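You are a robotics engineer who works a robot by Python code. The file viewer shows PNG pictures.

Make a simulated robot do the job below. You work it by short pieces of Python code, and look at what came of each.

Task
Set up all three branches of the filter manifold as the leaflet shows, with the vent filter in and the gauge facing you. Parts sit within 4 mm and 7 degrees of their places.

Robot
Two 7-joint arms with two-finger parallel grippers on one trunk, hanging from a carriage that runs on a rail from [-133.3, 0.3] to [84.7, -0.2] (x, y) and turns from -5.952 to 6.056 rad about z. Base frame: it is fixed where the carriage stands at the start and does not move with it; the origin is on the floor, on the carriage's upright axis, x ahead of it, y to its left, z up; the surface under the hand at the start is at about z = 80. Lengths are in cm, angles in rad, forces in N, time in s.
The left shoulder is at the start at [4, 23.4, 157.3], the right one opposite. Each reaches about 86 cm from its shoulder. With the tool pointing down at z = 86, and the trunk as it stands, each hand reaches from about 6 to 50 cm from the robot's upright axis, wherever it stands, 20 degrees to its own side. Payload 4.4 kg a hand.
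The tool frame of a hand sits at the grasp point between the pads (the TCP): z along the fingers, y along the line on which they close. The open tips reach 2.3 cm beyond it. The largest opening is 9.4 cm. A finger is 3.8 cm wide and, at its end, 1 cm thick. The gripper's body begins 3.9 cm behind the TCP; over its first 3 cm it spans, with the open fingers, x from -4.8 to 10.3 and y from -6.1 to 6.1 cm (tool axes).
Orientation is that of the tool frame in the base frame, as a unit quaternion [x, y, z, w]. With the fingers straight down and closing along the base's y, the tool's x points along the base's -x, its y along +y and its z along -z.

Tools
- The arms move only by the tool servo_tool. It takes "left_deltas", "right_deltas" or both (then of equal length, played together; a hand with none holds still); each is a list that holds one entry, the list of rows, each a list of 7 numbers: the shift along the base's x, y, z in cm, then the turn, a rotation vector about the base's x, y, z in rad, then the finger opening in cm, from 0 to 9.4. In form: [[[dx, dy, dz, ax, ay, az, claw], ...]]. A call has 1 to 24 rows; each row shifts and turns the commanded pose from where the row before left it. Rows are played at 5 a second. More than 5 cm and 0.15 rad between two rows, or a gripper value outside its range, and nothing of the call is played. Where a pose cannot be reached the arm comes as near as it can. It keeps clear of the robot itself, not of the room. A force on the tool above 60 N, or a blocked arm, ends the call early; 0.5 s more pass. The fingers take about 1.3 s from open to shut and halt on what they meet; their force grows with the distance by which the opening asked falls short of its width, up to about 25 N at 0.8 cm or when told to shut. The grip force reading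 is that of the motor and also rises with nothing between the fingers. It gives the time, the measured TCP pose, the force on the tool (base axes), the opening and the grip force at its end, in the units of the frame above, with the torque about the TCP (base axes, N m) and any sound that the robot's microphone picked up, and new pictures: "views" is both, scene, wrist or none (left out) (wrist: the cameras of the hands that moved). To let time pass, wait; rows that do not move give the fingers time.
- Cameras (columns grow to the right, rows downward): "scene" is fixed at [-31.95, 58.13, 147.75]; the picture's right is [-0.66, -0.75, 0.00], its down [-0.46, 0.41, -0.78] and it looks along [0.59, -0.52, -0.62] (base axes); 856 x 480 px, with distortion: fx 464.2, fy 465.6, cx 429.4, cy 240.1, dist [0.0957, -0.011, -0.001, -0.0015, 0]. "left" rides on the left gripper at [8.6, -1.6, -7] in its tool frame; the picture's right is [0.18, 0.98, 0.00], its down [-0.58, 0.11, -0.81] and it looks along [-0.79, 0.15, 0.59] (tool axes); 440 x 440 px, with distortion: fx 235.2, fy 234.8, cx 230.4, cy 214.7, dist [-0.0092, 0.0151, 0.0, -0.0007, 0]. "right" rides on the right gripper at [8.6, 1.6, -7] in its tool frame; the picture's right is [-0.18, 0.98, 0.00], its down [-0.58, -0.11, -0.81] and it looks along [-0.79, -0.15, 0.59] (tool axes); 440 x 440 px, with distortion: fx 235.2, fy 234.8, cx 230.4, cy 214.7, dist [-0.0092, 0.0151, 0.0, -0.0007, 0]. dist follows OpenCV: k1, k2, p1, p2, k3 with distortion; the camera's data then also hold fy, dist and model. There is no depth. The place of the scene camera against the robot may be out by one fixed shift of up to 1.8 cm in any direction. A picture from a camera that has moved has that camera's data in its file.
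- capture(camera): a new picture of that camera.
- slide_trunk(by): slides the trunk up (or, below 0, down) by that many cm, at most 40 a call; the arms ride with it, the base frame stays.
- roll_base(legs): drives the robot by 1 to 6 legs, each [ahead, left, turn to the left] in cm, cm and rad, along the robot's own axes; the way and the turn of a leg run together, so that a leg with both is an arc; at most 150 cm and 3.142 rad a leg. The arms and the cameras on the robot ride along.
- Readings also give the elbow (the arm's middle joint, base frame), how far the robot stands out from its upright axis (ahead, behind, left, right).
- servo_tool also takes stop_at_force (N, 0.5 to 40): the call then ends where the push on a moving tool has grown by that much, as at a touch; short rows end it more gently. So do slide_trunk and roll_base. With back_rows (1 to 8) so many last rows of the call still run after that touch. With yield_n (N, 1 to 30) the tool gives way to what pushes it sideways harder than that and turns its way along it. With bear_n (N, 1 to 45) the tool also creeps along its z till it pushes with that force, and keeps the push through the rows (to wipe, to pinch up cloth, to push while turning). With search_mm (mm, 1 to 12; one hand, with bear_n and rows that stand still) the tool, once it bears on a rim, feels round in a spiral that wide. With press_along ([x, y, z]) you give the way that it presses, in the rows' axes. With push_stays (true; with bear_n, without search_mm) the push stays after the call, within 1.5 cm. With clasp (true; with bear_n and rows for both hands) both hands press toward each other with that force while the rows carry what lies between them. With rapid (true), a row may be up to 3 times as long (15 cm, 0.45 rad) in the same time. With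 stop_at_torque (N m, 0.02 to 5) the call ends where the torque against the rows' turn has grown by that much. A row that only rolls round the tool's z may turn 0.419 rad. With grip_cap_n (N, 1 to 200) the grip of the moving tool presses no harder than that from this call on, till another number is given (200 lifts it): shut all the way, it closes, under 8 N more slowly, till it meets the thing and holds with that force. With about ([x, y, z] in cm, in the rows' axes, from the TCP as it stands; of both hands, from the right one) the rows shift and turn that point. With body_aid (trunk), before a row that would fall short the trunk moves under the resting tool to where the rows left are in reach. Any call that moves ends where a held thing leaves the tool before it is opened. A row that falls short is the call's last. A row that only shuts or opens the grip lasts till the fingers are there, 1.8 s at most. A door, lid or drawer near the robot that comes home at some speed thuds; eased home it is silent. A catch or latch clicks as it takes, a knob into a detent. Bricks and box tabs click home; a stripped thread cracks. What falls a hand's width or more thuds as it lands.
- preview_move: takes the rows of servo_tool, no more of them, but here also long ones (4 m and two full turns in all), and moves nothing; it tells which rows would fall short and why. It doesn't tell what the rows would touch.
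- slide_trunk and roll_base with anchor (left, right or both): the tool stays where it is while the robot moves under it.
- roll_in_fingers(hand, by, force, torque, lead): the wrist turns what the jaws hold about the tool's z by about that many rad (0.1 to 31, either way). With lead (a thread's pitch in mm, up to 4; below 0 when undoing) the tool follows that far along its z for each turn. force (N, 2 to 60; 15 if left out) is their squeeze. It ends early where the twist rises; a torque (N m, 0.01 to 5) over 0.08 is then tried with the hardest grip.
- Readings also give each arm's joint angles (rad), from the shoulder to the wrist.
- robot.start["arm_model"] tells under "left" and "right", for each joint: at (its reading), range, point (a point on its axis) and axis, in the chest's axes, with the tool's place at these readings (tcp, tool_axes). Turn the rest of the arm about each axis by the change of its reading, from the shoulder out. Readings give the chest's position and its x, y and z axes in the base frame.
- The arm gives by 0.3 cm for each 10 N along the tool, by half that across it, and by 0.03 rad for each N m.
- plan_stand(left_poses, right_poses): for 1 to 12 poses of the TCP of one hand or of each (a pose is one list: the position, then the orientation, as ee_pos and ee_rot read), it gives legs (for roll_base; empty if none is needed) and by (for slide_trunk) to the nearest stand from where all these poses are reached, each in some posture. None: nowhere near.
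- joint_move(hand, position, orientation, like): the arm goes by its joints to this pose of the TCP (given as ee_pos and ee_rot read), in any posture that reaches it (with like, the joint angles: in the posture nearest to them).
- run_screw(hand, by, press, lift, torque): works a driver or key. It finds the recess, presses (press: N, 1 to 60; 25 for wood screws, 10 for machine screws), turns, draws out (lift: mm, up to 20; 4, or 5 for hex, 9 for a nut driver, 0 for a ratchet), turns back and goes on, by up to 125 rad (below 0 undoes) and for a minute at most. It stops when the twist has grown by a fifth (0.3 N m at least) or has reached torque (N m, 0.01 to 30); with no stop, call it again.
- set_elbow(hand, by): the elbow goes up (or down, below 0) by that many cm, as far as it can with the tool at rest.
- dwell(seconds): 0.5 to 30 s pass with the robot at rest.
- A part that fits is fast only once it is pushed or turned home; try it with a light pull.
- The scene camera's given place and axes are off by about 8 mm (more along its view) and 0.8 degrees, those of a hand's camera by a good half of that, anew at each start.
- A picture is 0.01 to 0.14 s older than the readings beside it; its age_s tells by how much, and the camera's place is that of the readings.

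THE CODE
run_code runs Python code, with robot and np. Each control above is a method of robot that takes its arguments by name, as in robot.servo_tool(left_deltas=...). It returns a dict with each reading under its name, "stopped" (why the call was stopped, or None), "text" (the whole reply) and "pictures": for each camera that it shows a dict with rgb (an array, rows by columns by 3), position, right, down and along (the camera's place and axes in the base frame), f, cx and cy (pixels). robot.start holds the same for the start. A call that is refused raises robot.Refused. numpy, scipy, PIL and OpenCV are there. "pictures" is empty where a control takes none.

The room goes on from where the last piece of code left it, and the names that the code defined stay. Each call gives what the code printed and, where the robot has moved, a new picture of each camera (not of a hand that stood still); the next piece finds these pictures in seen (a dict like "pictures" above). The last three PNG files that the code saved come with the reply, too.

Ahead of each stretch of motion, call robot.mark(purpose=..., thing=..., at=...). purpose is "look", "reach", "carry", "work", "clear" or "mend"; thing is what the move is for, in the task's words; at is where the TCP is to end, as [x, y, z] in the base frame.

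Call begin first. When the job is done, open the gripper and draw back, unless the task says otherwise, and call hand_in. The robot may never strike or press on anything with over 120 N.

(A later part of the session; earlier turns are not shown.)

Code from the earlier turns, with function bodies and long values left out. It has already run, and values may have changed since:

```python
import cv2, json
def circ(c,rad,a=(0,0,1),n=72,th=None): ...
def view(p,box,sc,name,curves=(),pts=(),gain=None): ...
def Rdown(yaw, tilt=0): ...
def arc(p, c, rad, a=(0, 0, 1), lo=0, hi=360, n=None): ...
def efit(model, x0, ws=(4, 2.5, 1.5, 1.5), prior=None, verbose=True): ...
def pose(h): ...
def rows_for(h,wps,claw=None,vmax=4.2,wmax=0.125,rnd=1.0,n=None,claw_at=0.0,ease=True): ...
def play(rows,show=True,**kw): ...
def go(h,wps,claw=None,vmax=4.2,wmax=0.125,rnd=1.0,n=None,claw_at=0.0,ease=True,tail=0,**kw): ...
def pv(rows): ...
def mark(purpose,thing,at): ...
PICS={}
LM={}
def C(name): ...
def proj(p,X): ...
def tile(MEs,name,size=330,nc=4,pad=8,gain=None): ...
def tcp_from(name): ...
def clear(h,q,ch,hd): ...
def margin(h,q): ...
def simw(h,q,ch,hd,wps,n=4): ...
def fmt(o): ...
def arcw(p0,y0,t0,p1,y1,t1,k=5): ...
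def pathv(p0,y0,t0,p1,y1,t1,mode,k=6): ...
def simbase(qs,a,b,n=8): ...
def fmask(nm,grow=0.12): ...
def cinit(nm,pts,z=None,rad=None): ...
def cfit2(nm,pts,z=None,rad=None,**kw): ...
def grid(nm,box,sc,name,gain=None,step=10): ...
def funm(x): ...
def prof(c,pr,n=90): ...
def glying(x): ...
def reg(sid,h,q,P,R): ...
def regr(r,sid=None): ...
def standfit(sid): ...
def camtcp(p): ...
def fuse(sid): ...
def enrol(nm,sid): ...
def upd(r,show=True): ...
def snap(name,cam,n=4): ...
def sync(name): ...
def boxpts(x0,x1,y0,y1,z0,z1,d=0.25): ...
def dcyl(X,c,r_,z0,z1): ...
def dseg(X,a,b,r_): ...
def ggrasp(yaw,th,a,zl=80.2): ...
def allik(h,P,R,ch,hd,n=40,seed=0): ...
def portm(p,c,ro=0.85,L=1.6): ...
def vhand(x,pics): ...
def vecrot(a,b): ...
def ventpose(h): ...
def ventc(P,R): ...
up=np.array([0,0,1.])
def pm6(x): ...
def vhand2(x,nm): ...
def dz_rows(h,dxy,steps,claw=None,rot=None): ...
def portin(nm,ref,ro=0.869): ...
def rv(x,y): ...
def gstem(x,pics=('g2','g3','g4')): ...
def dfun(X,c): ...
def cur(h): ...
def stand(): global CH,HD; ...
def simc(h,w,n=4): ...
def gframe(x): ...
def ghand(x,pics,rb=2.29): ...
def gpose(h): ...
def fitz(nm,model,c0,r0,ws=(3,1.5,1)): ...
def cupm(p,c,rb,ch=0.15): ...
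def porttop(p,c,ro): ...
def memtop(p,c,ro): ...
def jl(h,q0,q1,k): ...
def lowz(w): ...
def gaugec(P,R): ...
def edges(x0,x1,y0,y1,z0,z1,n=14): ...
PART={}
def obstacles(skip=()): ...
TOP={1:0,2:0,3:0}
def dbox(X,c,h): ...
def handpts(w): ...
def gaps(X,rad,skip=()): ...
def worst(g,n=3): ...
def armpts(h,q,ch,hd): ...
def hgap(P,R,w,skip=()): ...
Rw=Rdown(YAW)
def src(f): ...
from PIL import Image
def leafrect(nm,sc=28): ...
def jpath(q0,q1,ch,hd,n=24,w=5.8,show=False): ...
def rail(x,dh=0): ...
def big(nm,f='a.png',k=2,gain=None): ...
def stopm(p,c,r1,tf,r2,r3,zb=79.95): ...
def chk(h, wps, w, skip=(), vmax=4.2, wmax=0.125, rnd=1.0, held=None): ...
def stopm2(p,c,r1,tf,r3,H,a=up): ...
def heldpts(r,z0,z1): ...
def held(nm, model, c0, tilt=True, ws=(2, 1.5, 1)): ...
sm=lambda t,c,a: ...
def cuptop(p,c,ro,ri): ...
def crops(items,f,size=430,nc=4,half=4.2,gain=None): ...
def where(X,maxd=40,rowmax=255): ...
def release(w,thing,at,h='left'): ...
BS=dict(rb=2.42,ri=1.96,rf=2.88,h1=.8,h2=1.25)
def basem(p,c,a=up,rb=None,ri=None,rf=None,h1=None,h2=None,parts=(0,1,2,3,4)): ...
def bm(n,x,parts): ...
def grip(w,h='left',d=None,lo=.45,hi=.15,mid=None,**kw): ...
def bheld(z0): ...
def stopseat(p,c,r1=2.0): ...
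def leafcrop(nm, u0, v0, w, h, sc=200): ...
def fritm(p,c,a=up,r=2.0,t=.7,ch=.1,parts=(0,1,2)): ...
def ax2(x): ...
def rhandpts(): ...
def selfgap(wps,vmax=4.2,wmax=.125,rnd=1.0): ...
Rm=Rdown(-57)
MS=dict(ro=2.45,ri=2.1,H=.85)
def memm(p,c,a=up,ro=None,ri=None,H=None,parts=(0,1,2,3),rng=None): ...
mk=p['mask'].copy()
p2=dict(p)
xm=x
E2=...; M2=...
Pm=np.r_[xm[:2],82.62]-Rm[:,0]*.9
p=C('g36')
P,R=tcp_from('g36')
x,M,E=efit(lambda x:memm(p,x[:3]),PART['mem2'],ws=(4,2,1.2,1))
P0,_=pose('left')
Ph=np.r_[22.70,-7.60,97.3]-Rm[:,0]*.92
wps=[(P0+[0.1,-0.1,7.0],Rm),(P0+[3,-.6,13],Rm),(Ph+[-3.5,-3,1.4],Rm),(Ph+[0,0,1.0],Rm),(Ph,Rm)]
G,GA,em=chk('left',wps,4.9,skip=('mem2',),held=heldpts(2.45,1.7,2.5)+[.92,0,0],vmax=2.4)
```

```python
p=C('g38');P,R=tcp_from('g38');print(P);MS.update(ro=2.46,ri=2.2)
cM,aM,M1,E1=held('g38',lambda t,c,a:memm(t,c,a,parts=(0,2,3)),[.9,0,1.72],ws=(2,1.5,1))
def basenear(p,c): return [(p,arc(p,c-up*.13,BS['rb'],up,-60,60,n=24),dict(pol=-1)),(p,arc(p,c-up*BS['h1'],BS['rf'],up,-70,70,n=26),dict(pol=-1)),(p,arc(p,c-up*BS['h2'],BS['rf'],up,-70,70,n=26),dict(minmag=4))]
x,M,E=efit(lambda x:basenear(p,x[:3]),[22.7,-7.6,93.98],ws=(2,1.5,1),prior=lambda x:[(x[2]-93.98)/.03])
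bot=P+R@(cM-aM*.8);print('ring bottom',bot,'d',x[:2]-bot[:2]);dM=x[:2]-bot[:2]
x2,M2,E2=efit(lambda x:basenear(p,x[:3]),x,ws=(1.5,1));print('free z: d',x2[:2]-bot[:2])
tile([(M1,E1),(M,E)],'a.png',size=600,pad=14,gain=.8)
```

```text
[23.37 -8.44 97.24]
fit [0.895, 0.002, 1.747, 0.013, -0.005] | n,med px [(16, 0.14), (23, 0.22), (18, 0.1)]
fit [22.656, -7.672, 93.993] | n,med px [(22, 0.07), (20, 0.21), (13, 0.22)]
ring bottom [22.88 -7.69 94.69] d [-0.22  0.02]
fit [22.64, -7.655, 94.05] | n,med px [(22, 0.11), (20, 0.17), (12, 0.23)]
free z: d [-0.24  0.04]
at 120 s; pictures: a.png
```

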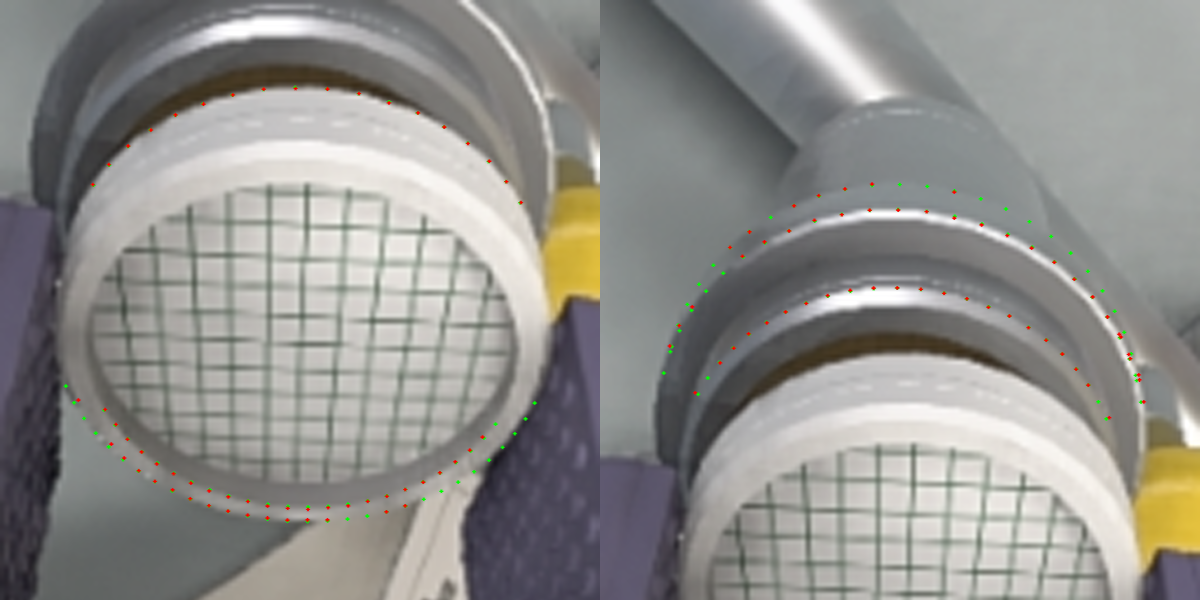

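```python
mark('carry','membrane for branch 1',[23.15,-8.42,96.5])
r=play(dz_rows('left',(-0.21,0.02),[.08,.16,.16,.12,.1,.08,.08,.08,.08]),stop_at_force=3)
snap('g39','left');p=C('g39');P,R=tcp_from('g39');print(P)
cM,aM,M1,E1=held('g39',lambda t,c,a:memm(t,c,a,parts=(0,2,3)),[.9,0,1.73],ws=(2,1.5,1))
x,M,E=efit(lambda x:basenear(p,x[:3]),[22.68,-7.64,93.98],ws=(2,1.5,1),prior=lambda x:[(x[2]-93.98)/.05])
print('base in tool',R.T@(x-P),'ring bottom',cM-aM*.8)
snap('s17','scene');q=C('s17');uv=proj(q,[22.68,-7.62,94])
Image.fromarray(np.hstack([view(p,(162,78,292,208),6,None),view(q,(round(uv[0])-26,round(uv[1])-26,round(uv[0])+26,round(uv[1])+26),15,None)])).save('a.png')
```

```text
t 122.0 stopped=stopped in row 9 (left hand): the force on the tool changed by as much as was asked; the commanded pose now lies on the row's line, as far along as the tool got
 left pos [23.09, -8.38, 96.5] F [0.2, -0.5, 0.3] T [0.02, 0.0, -0.01] w 4.89 gf 12.1 q [-0.34, 0.22, -0.9, 1.87, -0.13, -1.49, 0.9] el [34.0, 22.0, 119.0]
 left joints allow a turn about the tool's z of: [5.411, -1.396]
 stopped in row 9 (left hand): the force on the tool changed by as much as was asked; the commanded pose now lies on the row's line, as far along as the tool got chest [13.1, 0.07, 154.01]
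[23.1  -8.36 96.53]
fit [0.906, 0.007, 1.758, 0.03, 0.001] | n,med px [(14, 0.24), (22, 0.17), (18, 0.16)]
fit [22.676, -7.669, 93.986] | n,med px [(24, 0.27), (19, 0.16), (15, 0.19)]
base in tool [0.81 0.03 2.55] ring bottom [0.88 0.01 2.56]
at 122 s; pictures: scene, left, a.png
```

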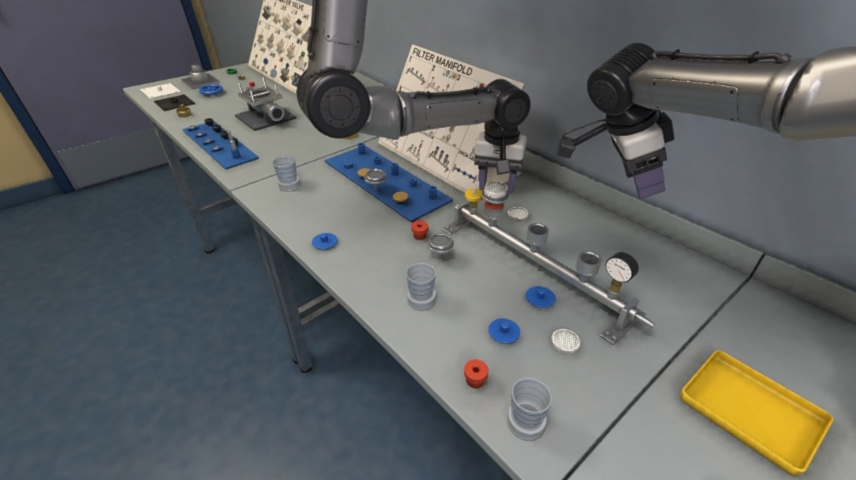

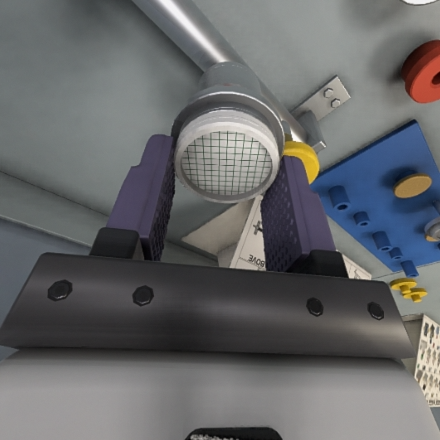

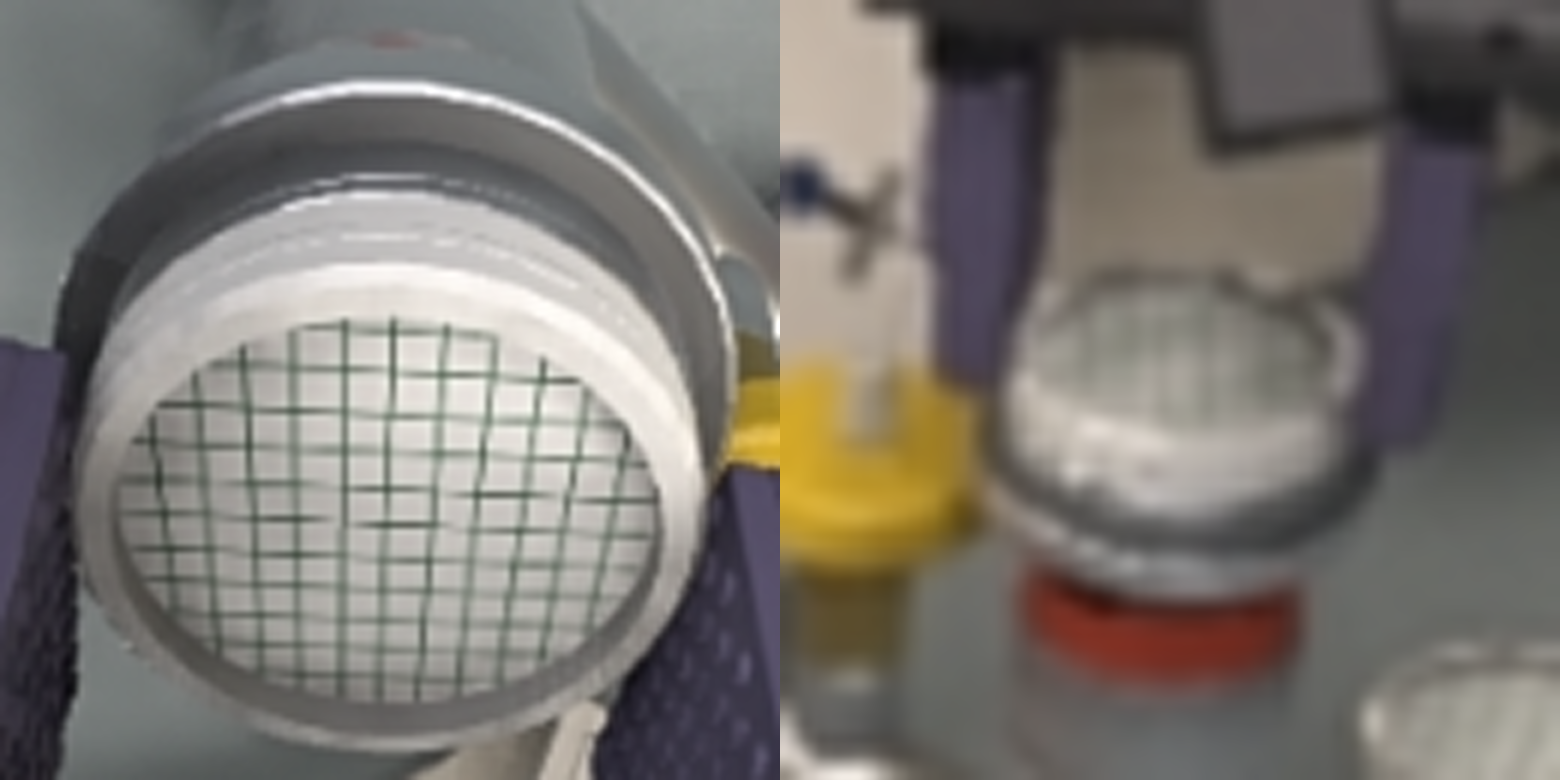

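```python
TOP[1]=94.8;cur('left');P0,_=pose('left')
Pg=np.r_[PART['fun1'][:2],87.6]
wps=[(P0+[0,0,3.5],Rm),(P0+[8,4,4.5],Rdown(-48)),(Pg+[-12,-4,10],Rw),(Pg+[0,0,5.5],Rw),(Pg,Rw)]
G,GA,em=chk('left',wps,6.4,skip=('branch1','fun1'));G2,_,_=chk('left',wps,8.0,skip=('branch1',))
if pv({'left':rows_for('left',wps)}) and min(G.values())>.5 and G2['fun1']>.8:
    release(6.2,'membrane for branch 1',P0);snap('g40','left')
    mark('reach','funnel for branch 1',Pg);r=go('left',wps,claw=8.0,claw_at=.3)
    snap('g41','left');big('g41');print(cur('left'));view(PICS['g40'],(162,78,292,208),6,'b.png')
```

```text
hand: venttop 2.2 vent 3.7 cup1 3.9 cup2 7.0 | arm: venttop 15.5 cup1 16.4 | q [-0.16  0.78 -0.23  0.94  1.03 -0.84  0.23] marg 0.37 err 0.00 rows 16
hand: fun1 1.0 venttop 2.2 vent 3.7 cup1 4.2 | arm: fun1 10.6 venttop 15.5 | q [-0.16  0.78 -0.23  0.94  1.03 -0.84  0.23] marg 0.37 err 0.00 rows 16
preview: every row is in reach
t 126.8 stopped=None
 left pos [75.69, 15.39, 87.62] F [0.5, 0.2, -0.9] T [0.01, 0.02, -0.02] w 7.97 gf 0.0 q [-0.17, 0.77, -0.21, 0.96, 1.01, -0.85, 0.24] el [55.0, 26.0, 127.0]
 left joints allow a turn about the tool's z of: [3.316, -4.189] chest [13.1, 0.08, 154.02]
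(array([75.66, 15.4 , 87.67]), array([[-0.94,  0.34, -0.  ],
       [ 0.34,  0.94,  0.  ],
       [ 0.  ,  0.  , -1.  ]]))
at 127 s; pictures: scene, left, a.png, b.png
```

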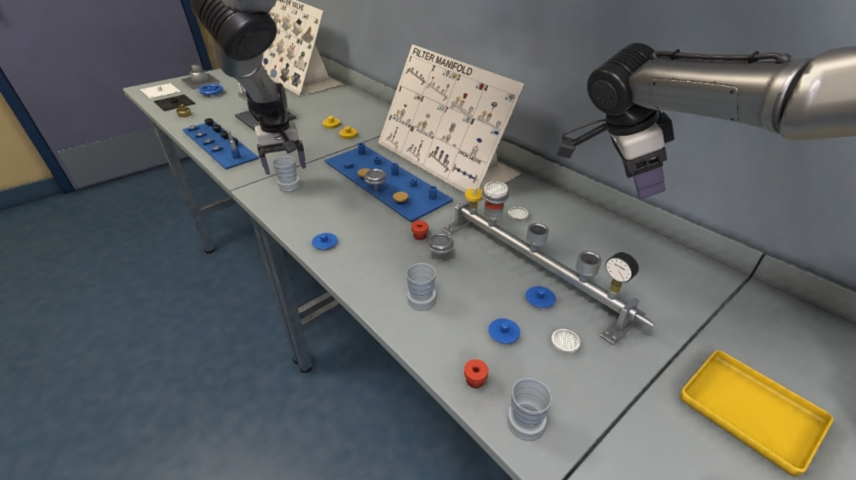

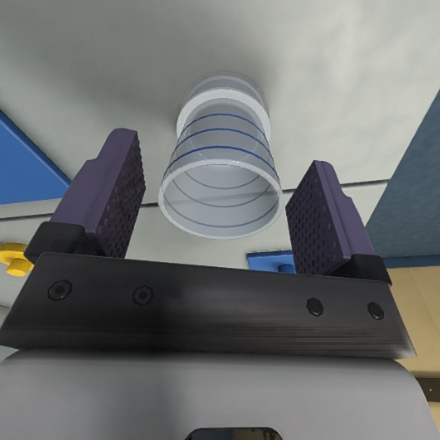

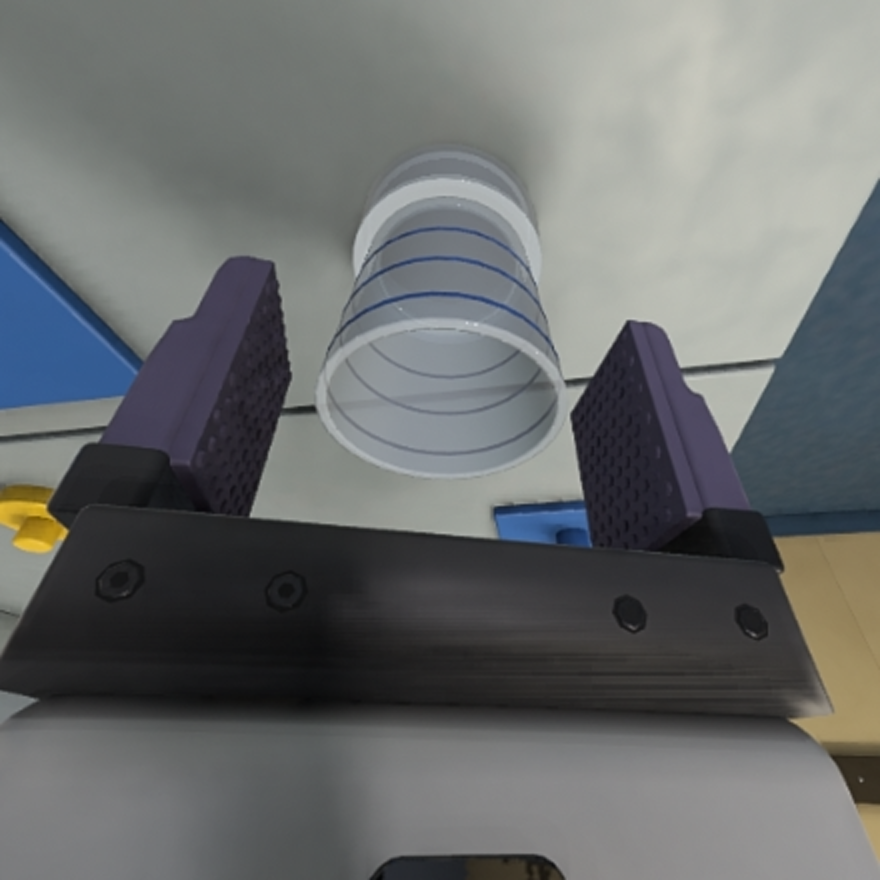

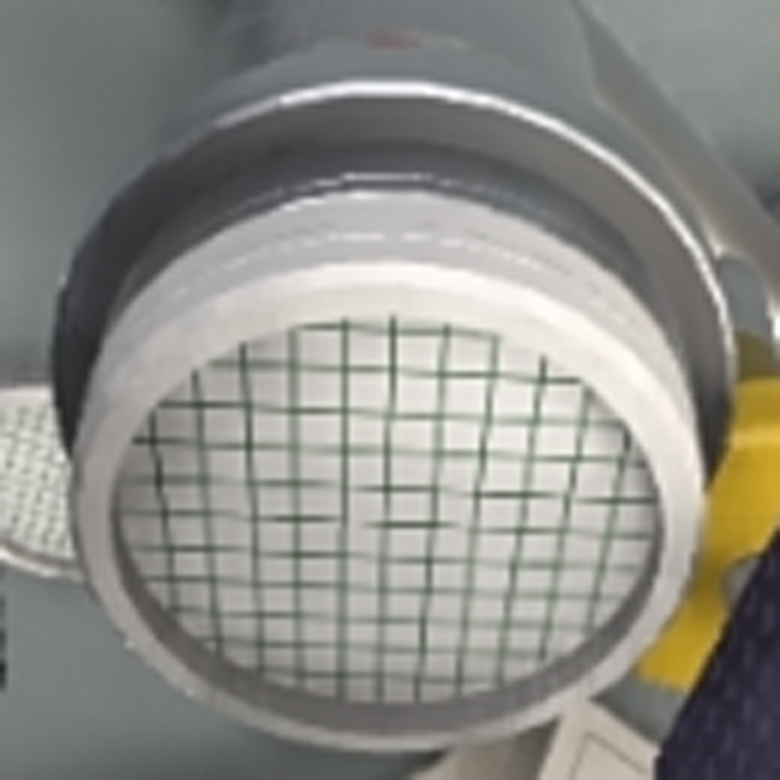

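```python
p=C('g41');P,R=tcp_from('g41');print(P)
FS=dict(rr=2.88,rs=2.85,hs=5.3,H=7.35,rn=2.35)
BL=np.array([-.5,0,.5])
def funm(p,c,a=up,rr=None,rs=None,hs=None,H=None,parts=(0,1,2,3)):
    rr=rr or FS['rr'];rs=rs or FS['rs'];hs=hs or FS['hs'];H=H or FS['H'];c=np.array(c)
    m=[(p,arc(p,c,rr,a,-65,65,n=24),dict(pol=-1)),(p,arc(p,c,rr,a,110,250,n=24),dict(minmag=3)),(p,arc(p,c-a*hs,rs,a,-85,85,n=30),dict(pol=-1)),(p,arc(p,c-a*H,rs,a,-60,60,n=20),dict(minmag=2))]
    return [m[i] for i in parts]
c_,r_=cinit('g41',[(220,159),(190,165),(165,182),(158,200),(255,167),(278,185),(283,203),(220,238.5),(180,227),(262,230)],87.39);print(c_,r_)
x,M,E=efit(lambda x:funm(p,np.r_[x[:2],87.39],up,x[2],x[3],x[4],x[5]),[c_[0],c_[1],r_,2.85,5.3,7.35],ws=(4,2.5,1.5,1))
print('tool',R.T@(np.r_[x[:2],87.39]-P));xf=x
Image.fromarray(np.hstack([view(p,(150,60,295,250),5.5,None),view(p,(150,60,295,250),5.5,None,[np.vstack([m[1][0] for m in M])],np.vstack([e[0][e[2]] for e in E]))])).save('a.png')
crops([('s17',PART['fun3']-up*3.7),('s17',PART['fun2']-up*3.7),('g14',PART['fun2']-up*3.7)],'b.png',size=560,half=5.5)
```

```text
[75.67 15.39 87.67]
[75.84 15.33 87.39] 2.8445709934243784
fit [75.804, 15.301, 2.874, 2.831, 5.48, 6.976] | n,med px [(24, 0.16), (24, 0.13), (30, 0.16), (17, 0.34)]
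tool [-0.16 -0.04  0.28]
at 127 s; pictures: a.png, b.png
```

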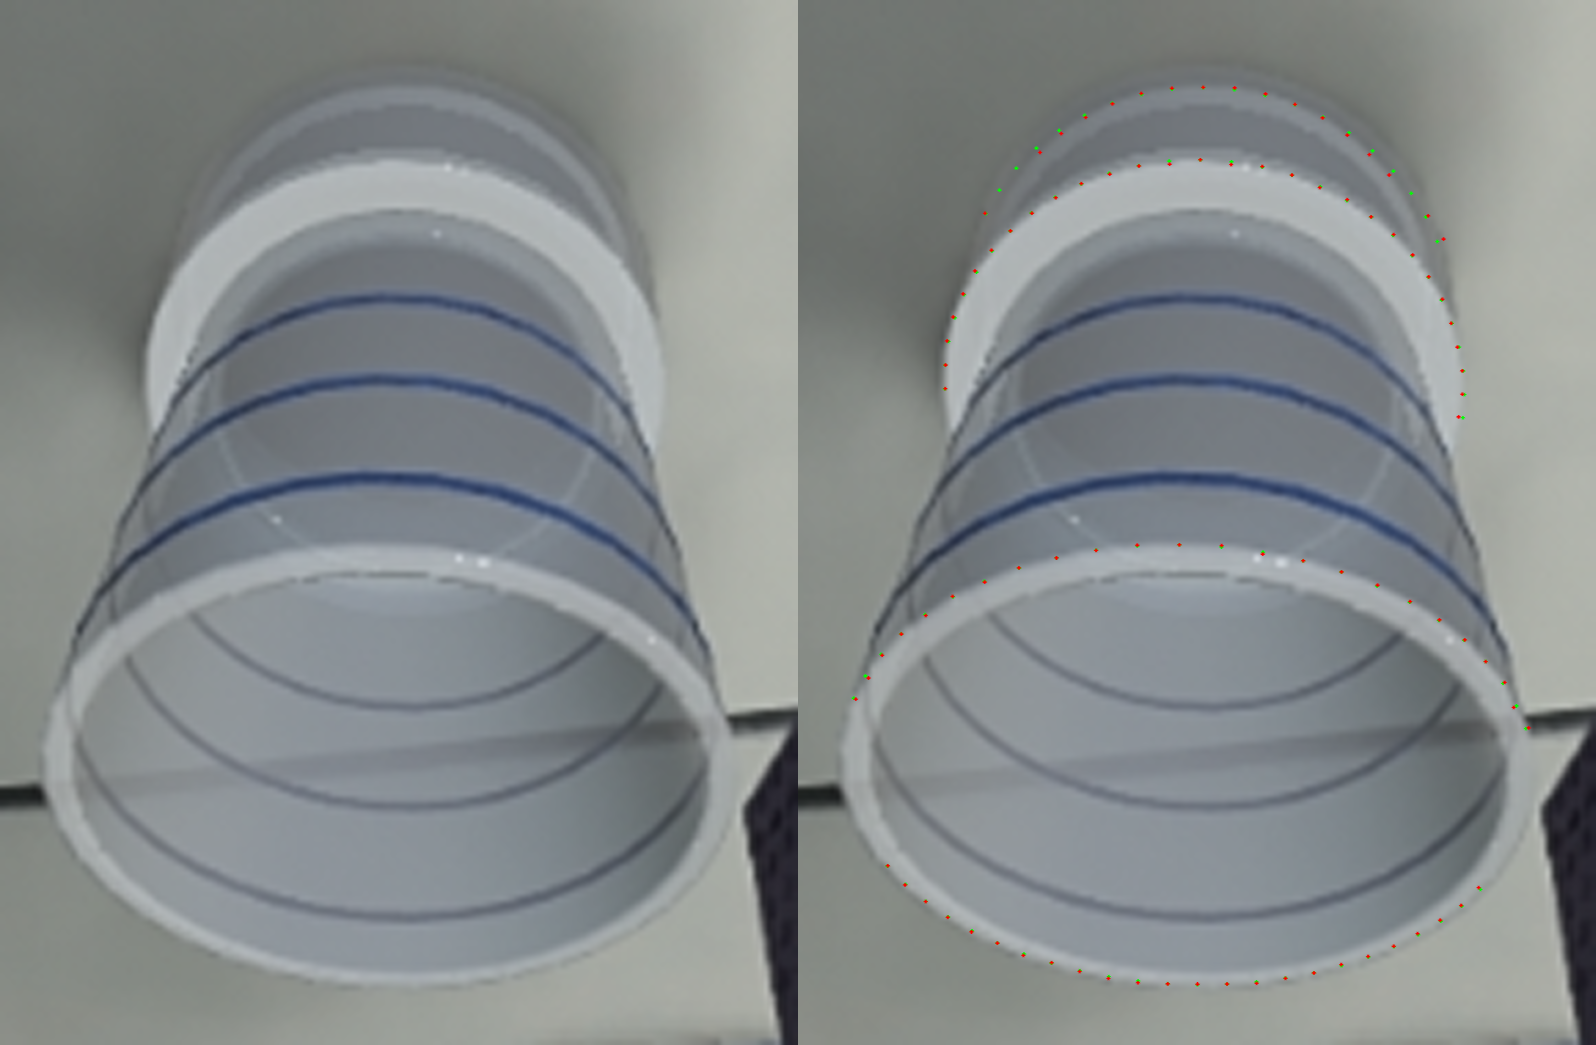

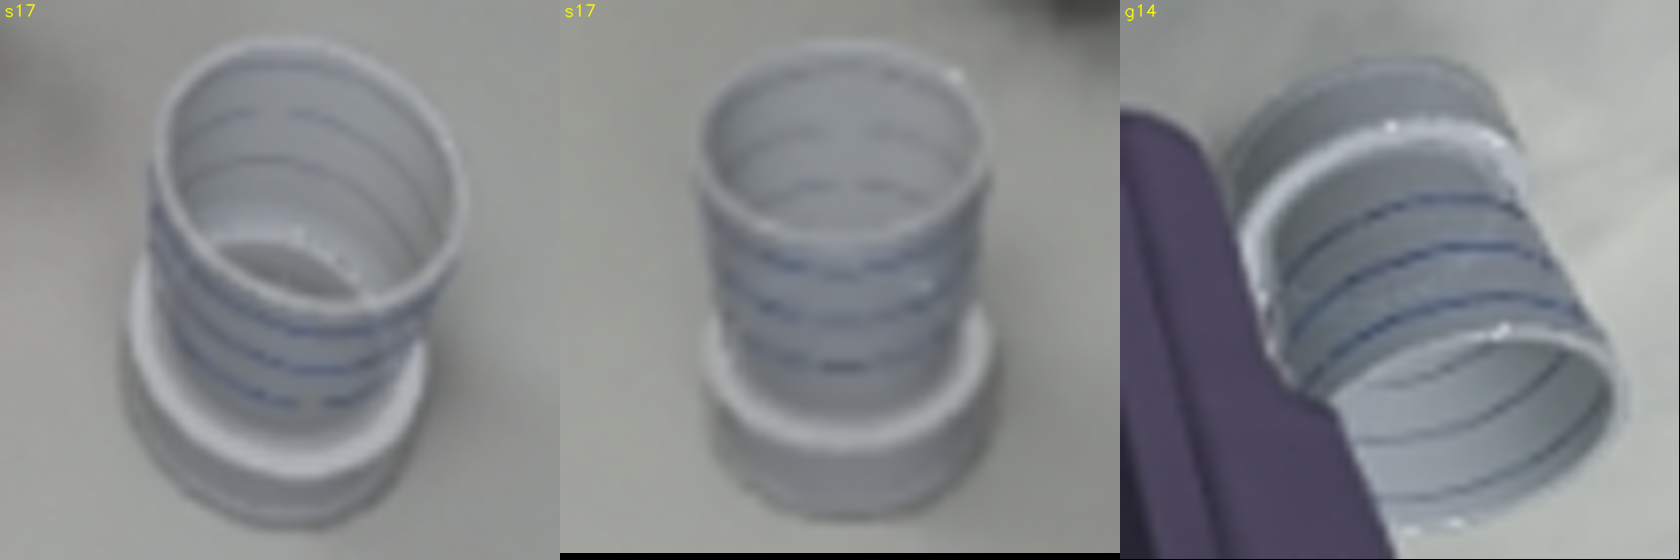

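```python
FS.update(rr=2.874,rs=2.831,hs=5.48,H=6.976)
sync('g41');P0,_=pose('left');Ph=np.array([22.55,-7.58,103.05])-(Rw@[-.16,0,0])*[1,1,0]
wps=[(P0+[0,0,6],Rw),([52,6,100],Rw),(Ph+[4,1.5,1.9],Rw),(Ph+[0,0,1.2],Rw),(Ph,Rw)]
G,GA,em=chk('left',wps,5.75,skip=('fun1',),held=heldpts(2.9,.3,7.7));print(selfgap(wps),Ph)
if pv({'left':rows_for('left',wps)}) and min(G.values())>.4:
    mark('reach','funnel for branch 1',P0)
    if grip(5.75,grip_cap_n=200):
        snap('g42','left');PART.pop('fun1')
        cU,aU,M1,E1=held('g42',lambda t,c,a:funm(t,c,a),[-.16,0,.28],ws=(3,2,1.2,1));print(np.degrees(R@aU)[:2])
        if abs(aU[0])<.03:
            mark('carry','funnel for branch 1',Ph);cur('left');r=go('left',wps)
            snap('g43','left');big('g43');print(cur('left'))
```

```text
hand: branch1 0.5 venttop 4.2 cup1 4.9 vent 5.0 | arm: branch1 18.7 venttop 22.0 | q [-0.49  0.14 -0.8   2.09 -0.26 -1.64  1.37] marg 0.28 err 0.00 rows 16
[11.1  3.6 11. ] [ 22.4   -7.53 103.05]
preview: every row is in reach
t 128.3 stopped=None
 left pos [75.7, 15.4, 87.6] F [0.3, -0.1, -0.3] T [0.02, 0.01, 0.01] w 5.62 gf 24.9 q [-0.17, 0.77, -0.21, 0.96, 1.01, -0.85, 0.24] el [55.0, 26.0, 127.0]
 left_mean force: [0.04, -0.06, 0.17]
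 right_mean force: [0.08, -0.19, 0.0]
 left joints allow a turn about the tool's z of: [3.316, -4.189] chest [13.1, 0.07, 154.02]
grip ok True
fit [-0.155, 0.015, 0.27, 0.003, 0.003] | n,med px [(16, 0.07), (21, 0.1), (30, 0.12), (10, 0.4)]
[0.07 0.19]
t 132.4 stopped=None
 left pos [22.58, -7.68, 103.29] F [0.9, 0.5, -0.5] T [0.0, 0.01, -0.01] w 5.62 gf 24.5 q [-0.48, 0.14, -0.8, 2.09, -0.26, -1.65, 1.37] el [28.0, 24.0, 120.0]
 left joints allow a turn about the tool's z of: [6.109, -0.873] chest [13.1, 0.07, 154.06]
(array([ 22.6 ,  -7.71, 103.2 ]), array([[-0.94,  0.34,  0.  ],
       [ 0.34,  0.94,  0.  ],
       [-0.  ,  0.  , -1.  ]]))
at 132 s; pictures: scene, left, a.png
```

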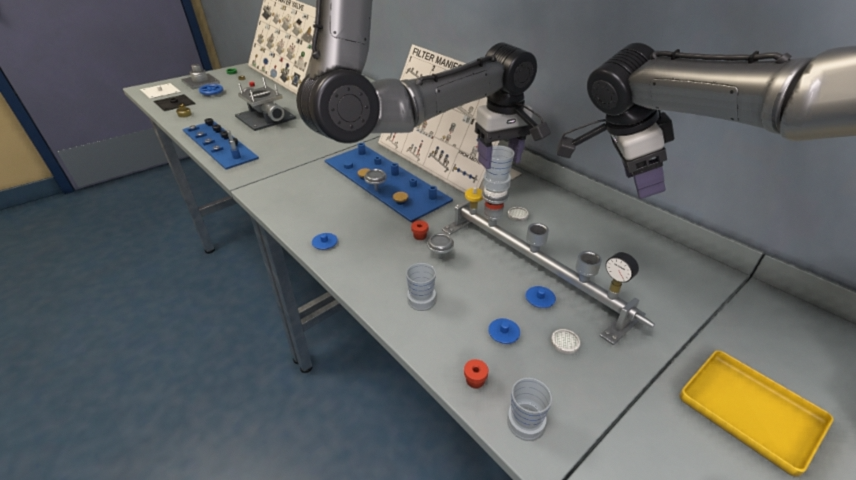

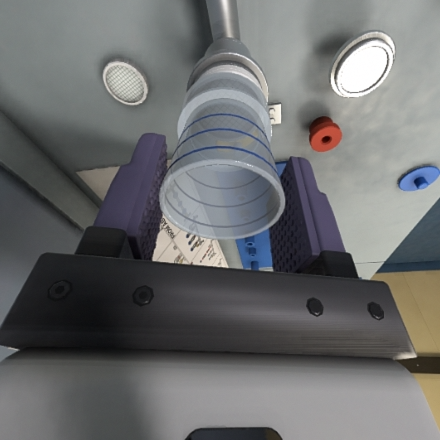

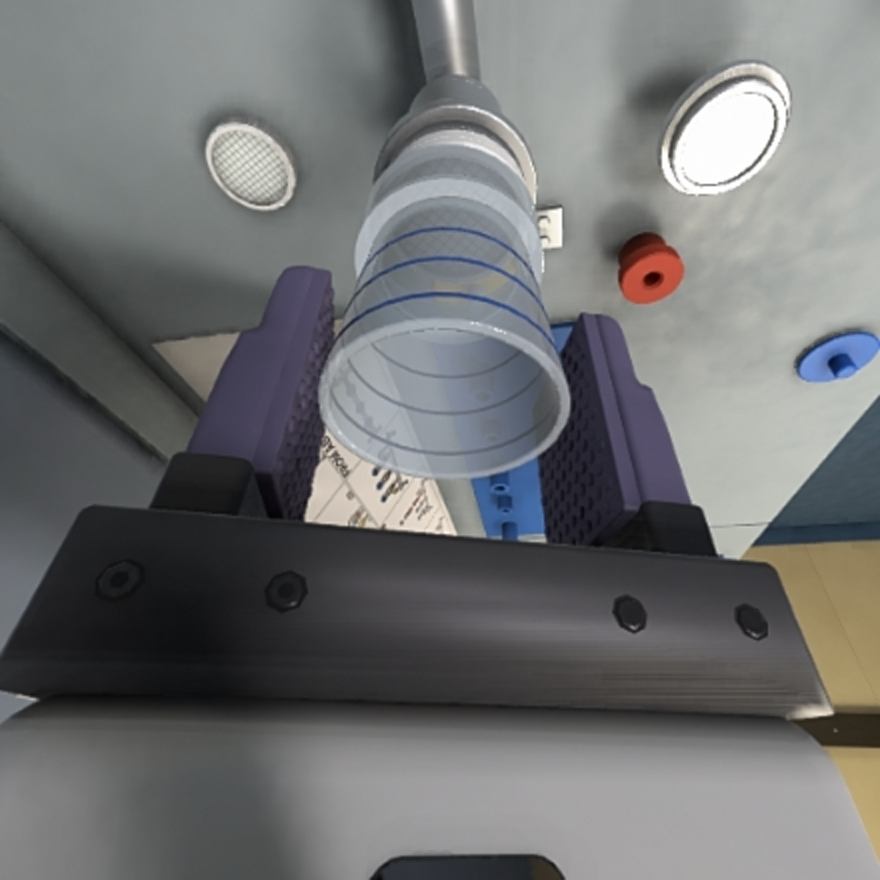

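```python
p=C('g43');P,R=tcp_from('g43');print(P)
cU,aU,M1,E1=held('g43',lambda t,c,a:funm(t,c,a,parts=(0,1,2)),[-.16,0,.28],ws=(2,1.5,1))
def flangenear(p,c): return [(p,arc(p,c-up*BS['h1'],BS['rf'],up,-80,80,n=30),dict(pol=-1)),(p,arc(p,c-up*BS['h2'],BS['rf'],up,-70,70,n=26),dict(minmag=4))]
x,M,E=efit(lambda x:flangenear(p,x[:3]),[22.7,-7.62,93.98],ws=(2,1.5,1),prior=lambda x:[(x[2]-93.98)/.03])
bot=P+R@(cU-aU*7.4);print('skirt bottom',bot,'d',x[:2]-bot[:2],'tilt',np.degrees(R@aU)[:2]);dU=x[:2]-bot[:2]
ring=x+up*.8
Image.fromarray(np.hstack([view(p,(175,35,285,135),8,None),view(p,(175,35,285,135),8,None,[np.vstack([m[1][0] for m in M]),arc(p,ring,2.46,up,-90,90)[0],arc(p,x,2.46,up,-60,60)[0],arc(p,bot,2.85,up,-90,90)[0]],np.vstack([e[0][e[2]] for e in E]))])).save('a.png')
snap('s18','scene');q=C('s18');uv=proj(q,bot);view(q,(round(uv[0])-26,round(uv[1])-36,round(uv[0])+26,round(uv[1])+26),14,'b.png',[circ(bot,2.85,n=24),circ(x-up*1.5,2.86,n=24)])
```

```text
[ 22.59  -7.71 103.2 ]
fit [-0.092, 0.005, 0.194, 0.008, 0.0] | n,med px [(16, 0.13), (20, 0.29), (29, 0.09)]
fit [22.689, -7.607, 93.975] | n,med px [(27, 0.22), (18, 0.35)]
skirt bottom [22.75 -7.74 95.61] d [-0.06  0.13] tilt [-0.55  0.02]
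at 132 s; pictures: a.png, b.png
```

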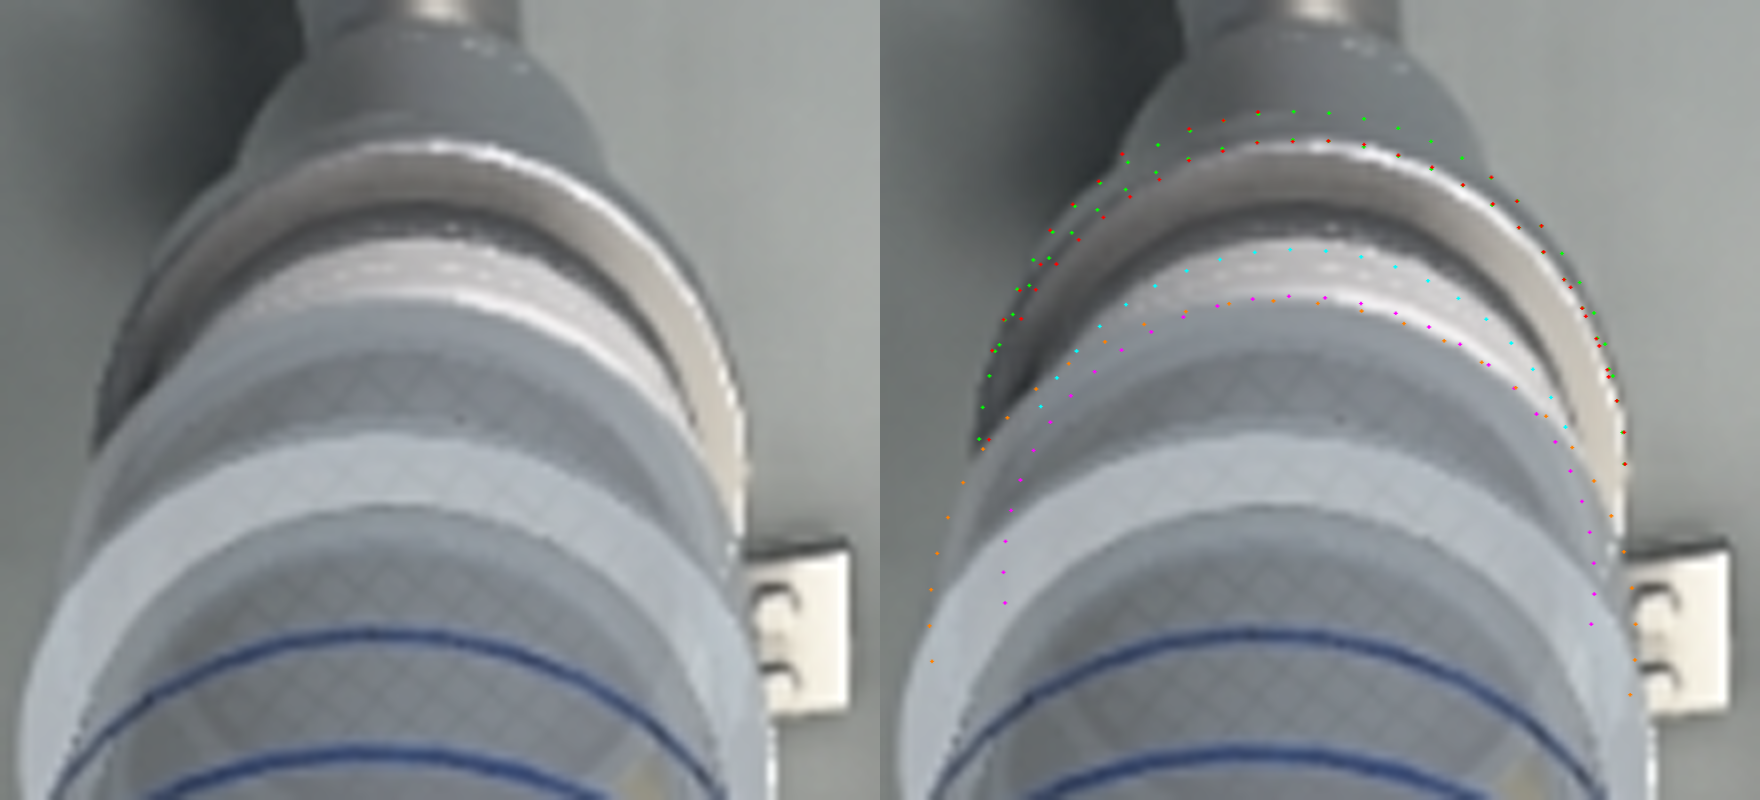

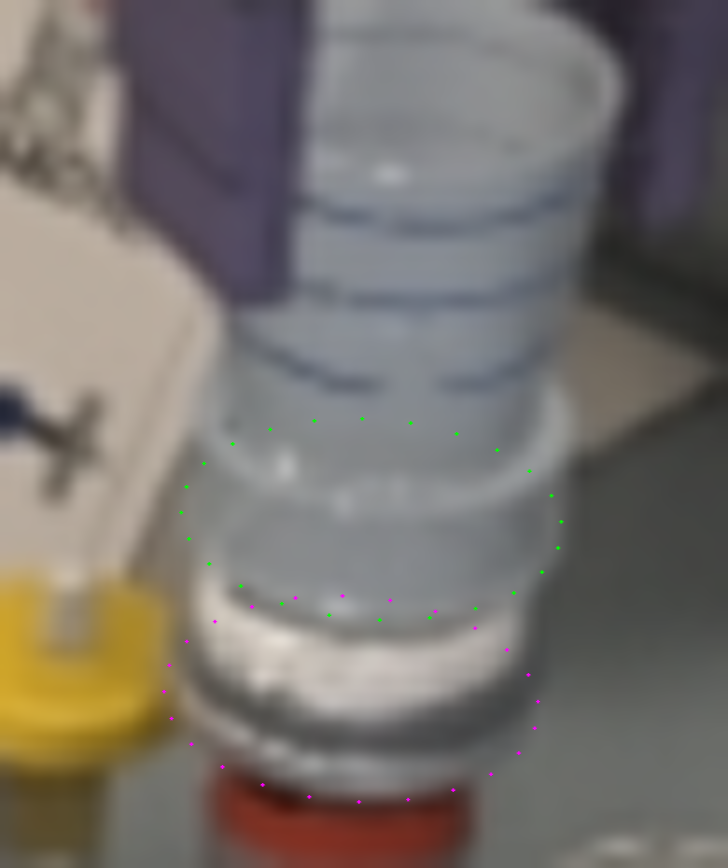

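```python
mark('carry','funnel for branch 1',[22.52,-7.57,100.7])
r=play(dz_rows('left',(-0.07,0.13),[.15,.3,.25,.2,.25,.25,.2,.25,.25,.2,.15,.12,.1,.1,.1]),stop_at_force=7)
snap('g44','left');p=C('g44');P,R=tcp_from('g44');print(P)
cU,aU,M1,E1=held('g44',lambda t,c,a:funm(t,c,a,parts=(0,1,2)),[-.12,0,.24],ws=(2,1.5,1));bot=P+R@(cU-aU*7.4);print('skirt bottom',bot,np.degrees(R@aU)[:2])
snap('s19','scene');q=C('s19');uv=proj(q,[22.68,-7.62,94.5])
Image.fromarray(np.hstack([view(p,(162,45,292,175),6,None),view(q,(round(uv[0])-26,round(uv[1])-26,round(uv[0])+26,round(uv[1])+26),15,None)])).save('a.png')
```

```text
t 135.3 stopped=stopped in row 12 (left hand): the force on the tool changed by as much as was asked; the commanded pose now lies on the row's line, as far along as the tool got
 left pos [22.54, -7.53, 100.99] F [-0.5, -0.3, 0.4] T [-0.02, -0.02, 0.02] w 5.62 gf 24.1 q [-0.49, 0.14, -0.78, 2.02, -0.24, -1.57, 1.38] el [28.0, 25.0, 120.0]
 left joints allow a turn about the tool's z of: [6.109, -0.873]
 heard: snap
 stopped in row 12 (left hand): the force on the tool changed by as much as was asked; the commanded pose now lies on the row's line, as far along as the tool got chest [13.1, 0.07, 154.06]
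[ 22.5   -7.48 100.89]
fit [-0.091, 0.006, 0.195, 0.011, 0.001] | n,med px [(16, 0.11), (21, 0.21), (28, 0.13)]
skirt bottom [22.66 -7.54 93.3 ] [-0.51  0.31]
at 135 s; pictures: scene, left, a.png
```

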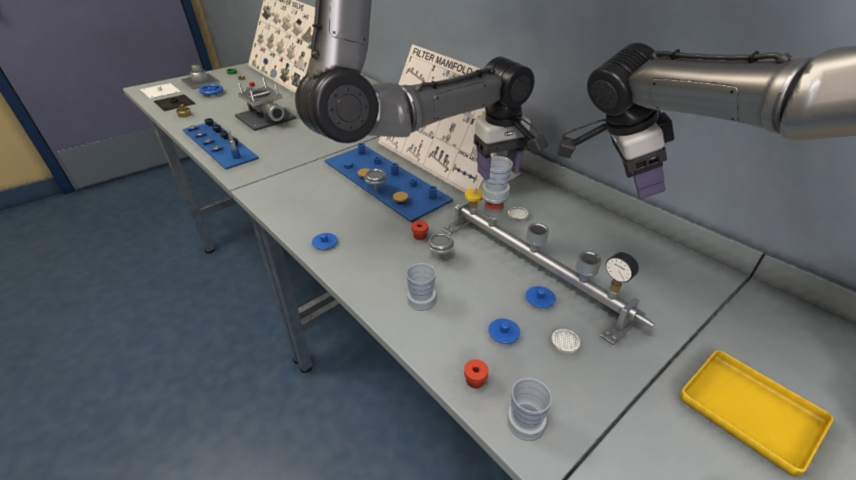

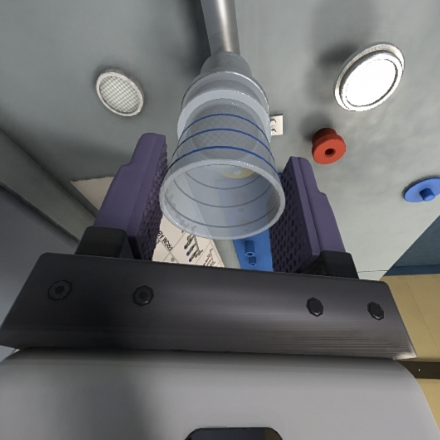

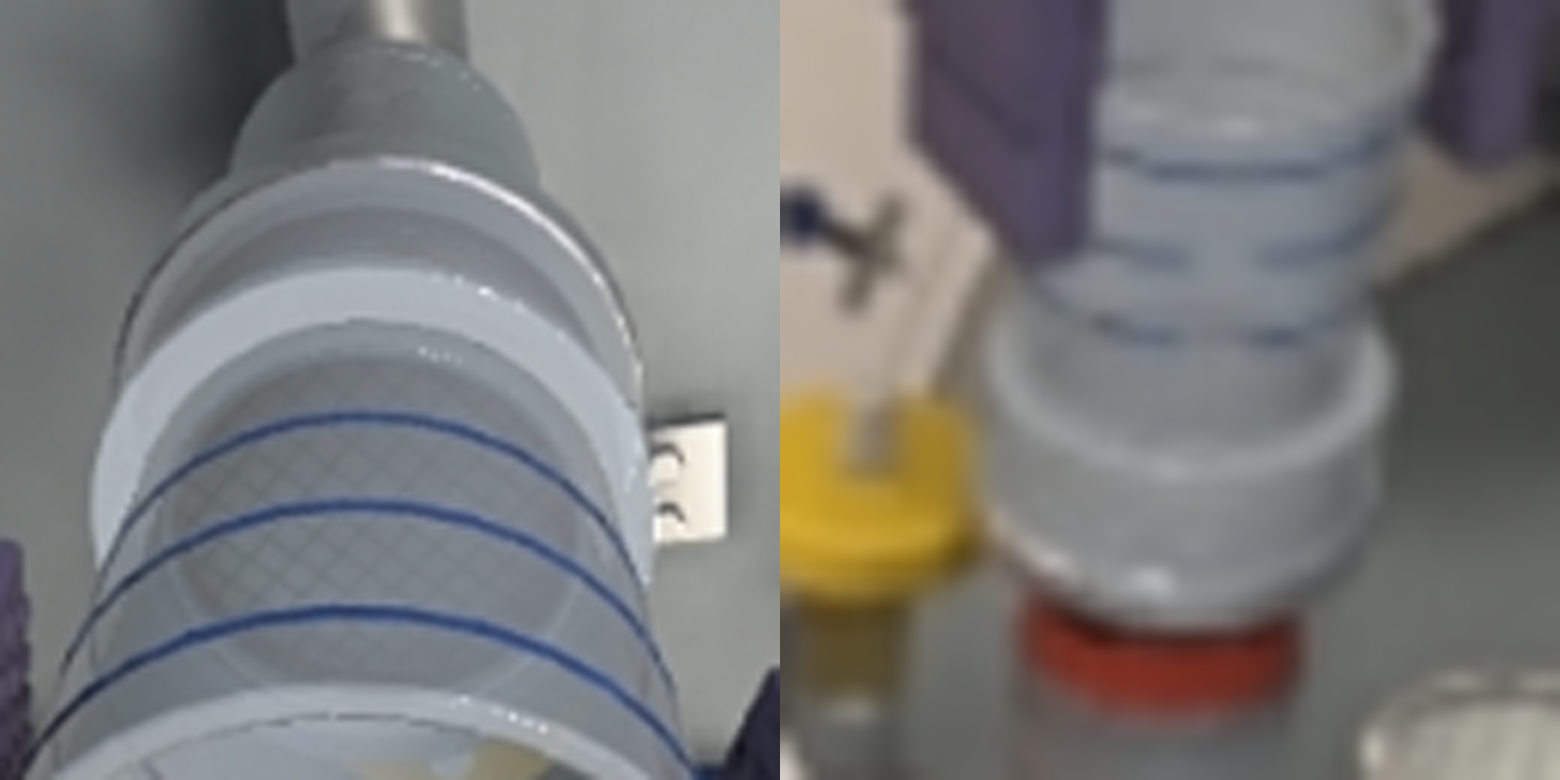

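```python
TOP[1]=100.7
it=[]
for k in('lid1','lid2','lid3'):
    w=sorted(where(PART[k]-up,maxd=50),key=lambda t:t[1]);print(k,w);it+=[(n[0],PART[k]-up*1.2) for n in w[:3]]+[('s19',PART[k]-up*1.2)]
crops(it[:12],'a.png',size=430,half=4.2,gain=.8)
```

```text
lid1 []
lid2 [('g14', 35, 58), ('v7', 36, 10), ('v8', 36, 10), ('v9', 36, 8), ('v6', 37, 12), ('r2', 46, 41), ('r1', 48, 32)]
lid3 [('g14', 32, 65), ('g12', 34, 20), ('g11', 35, 24), ('g9', 36, 63), ('g10', 37, 30), ('g13', 42, 28), ('r1', 49, 31)]
at 135 s; pictures: a.png
```

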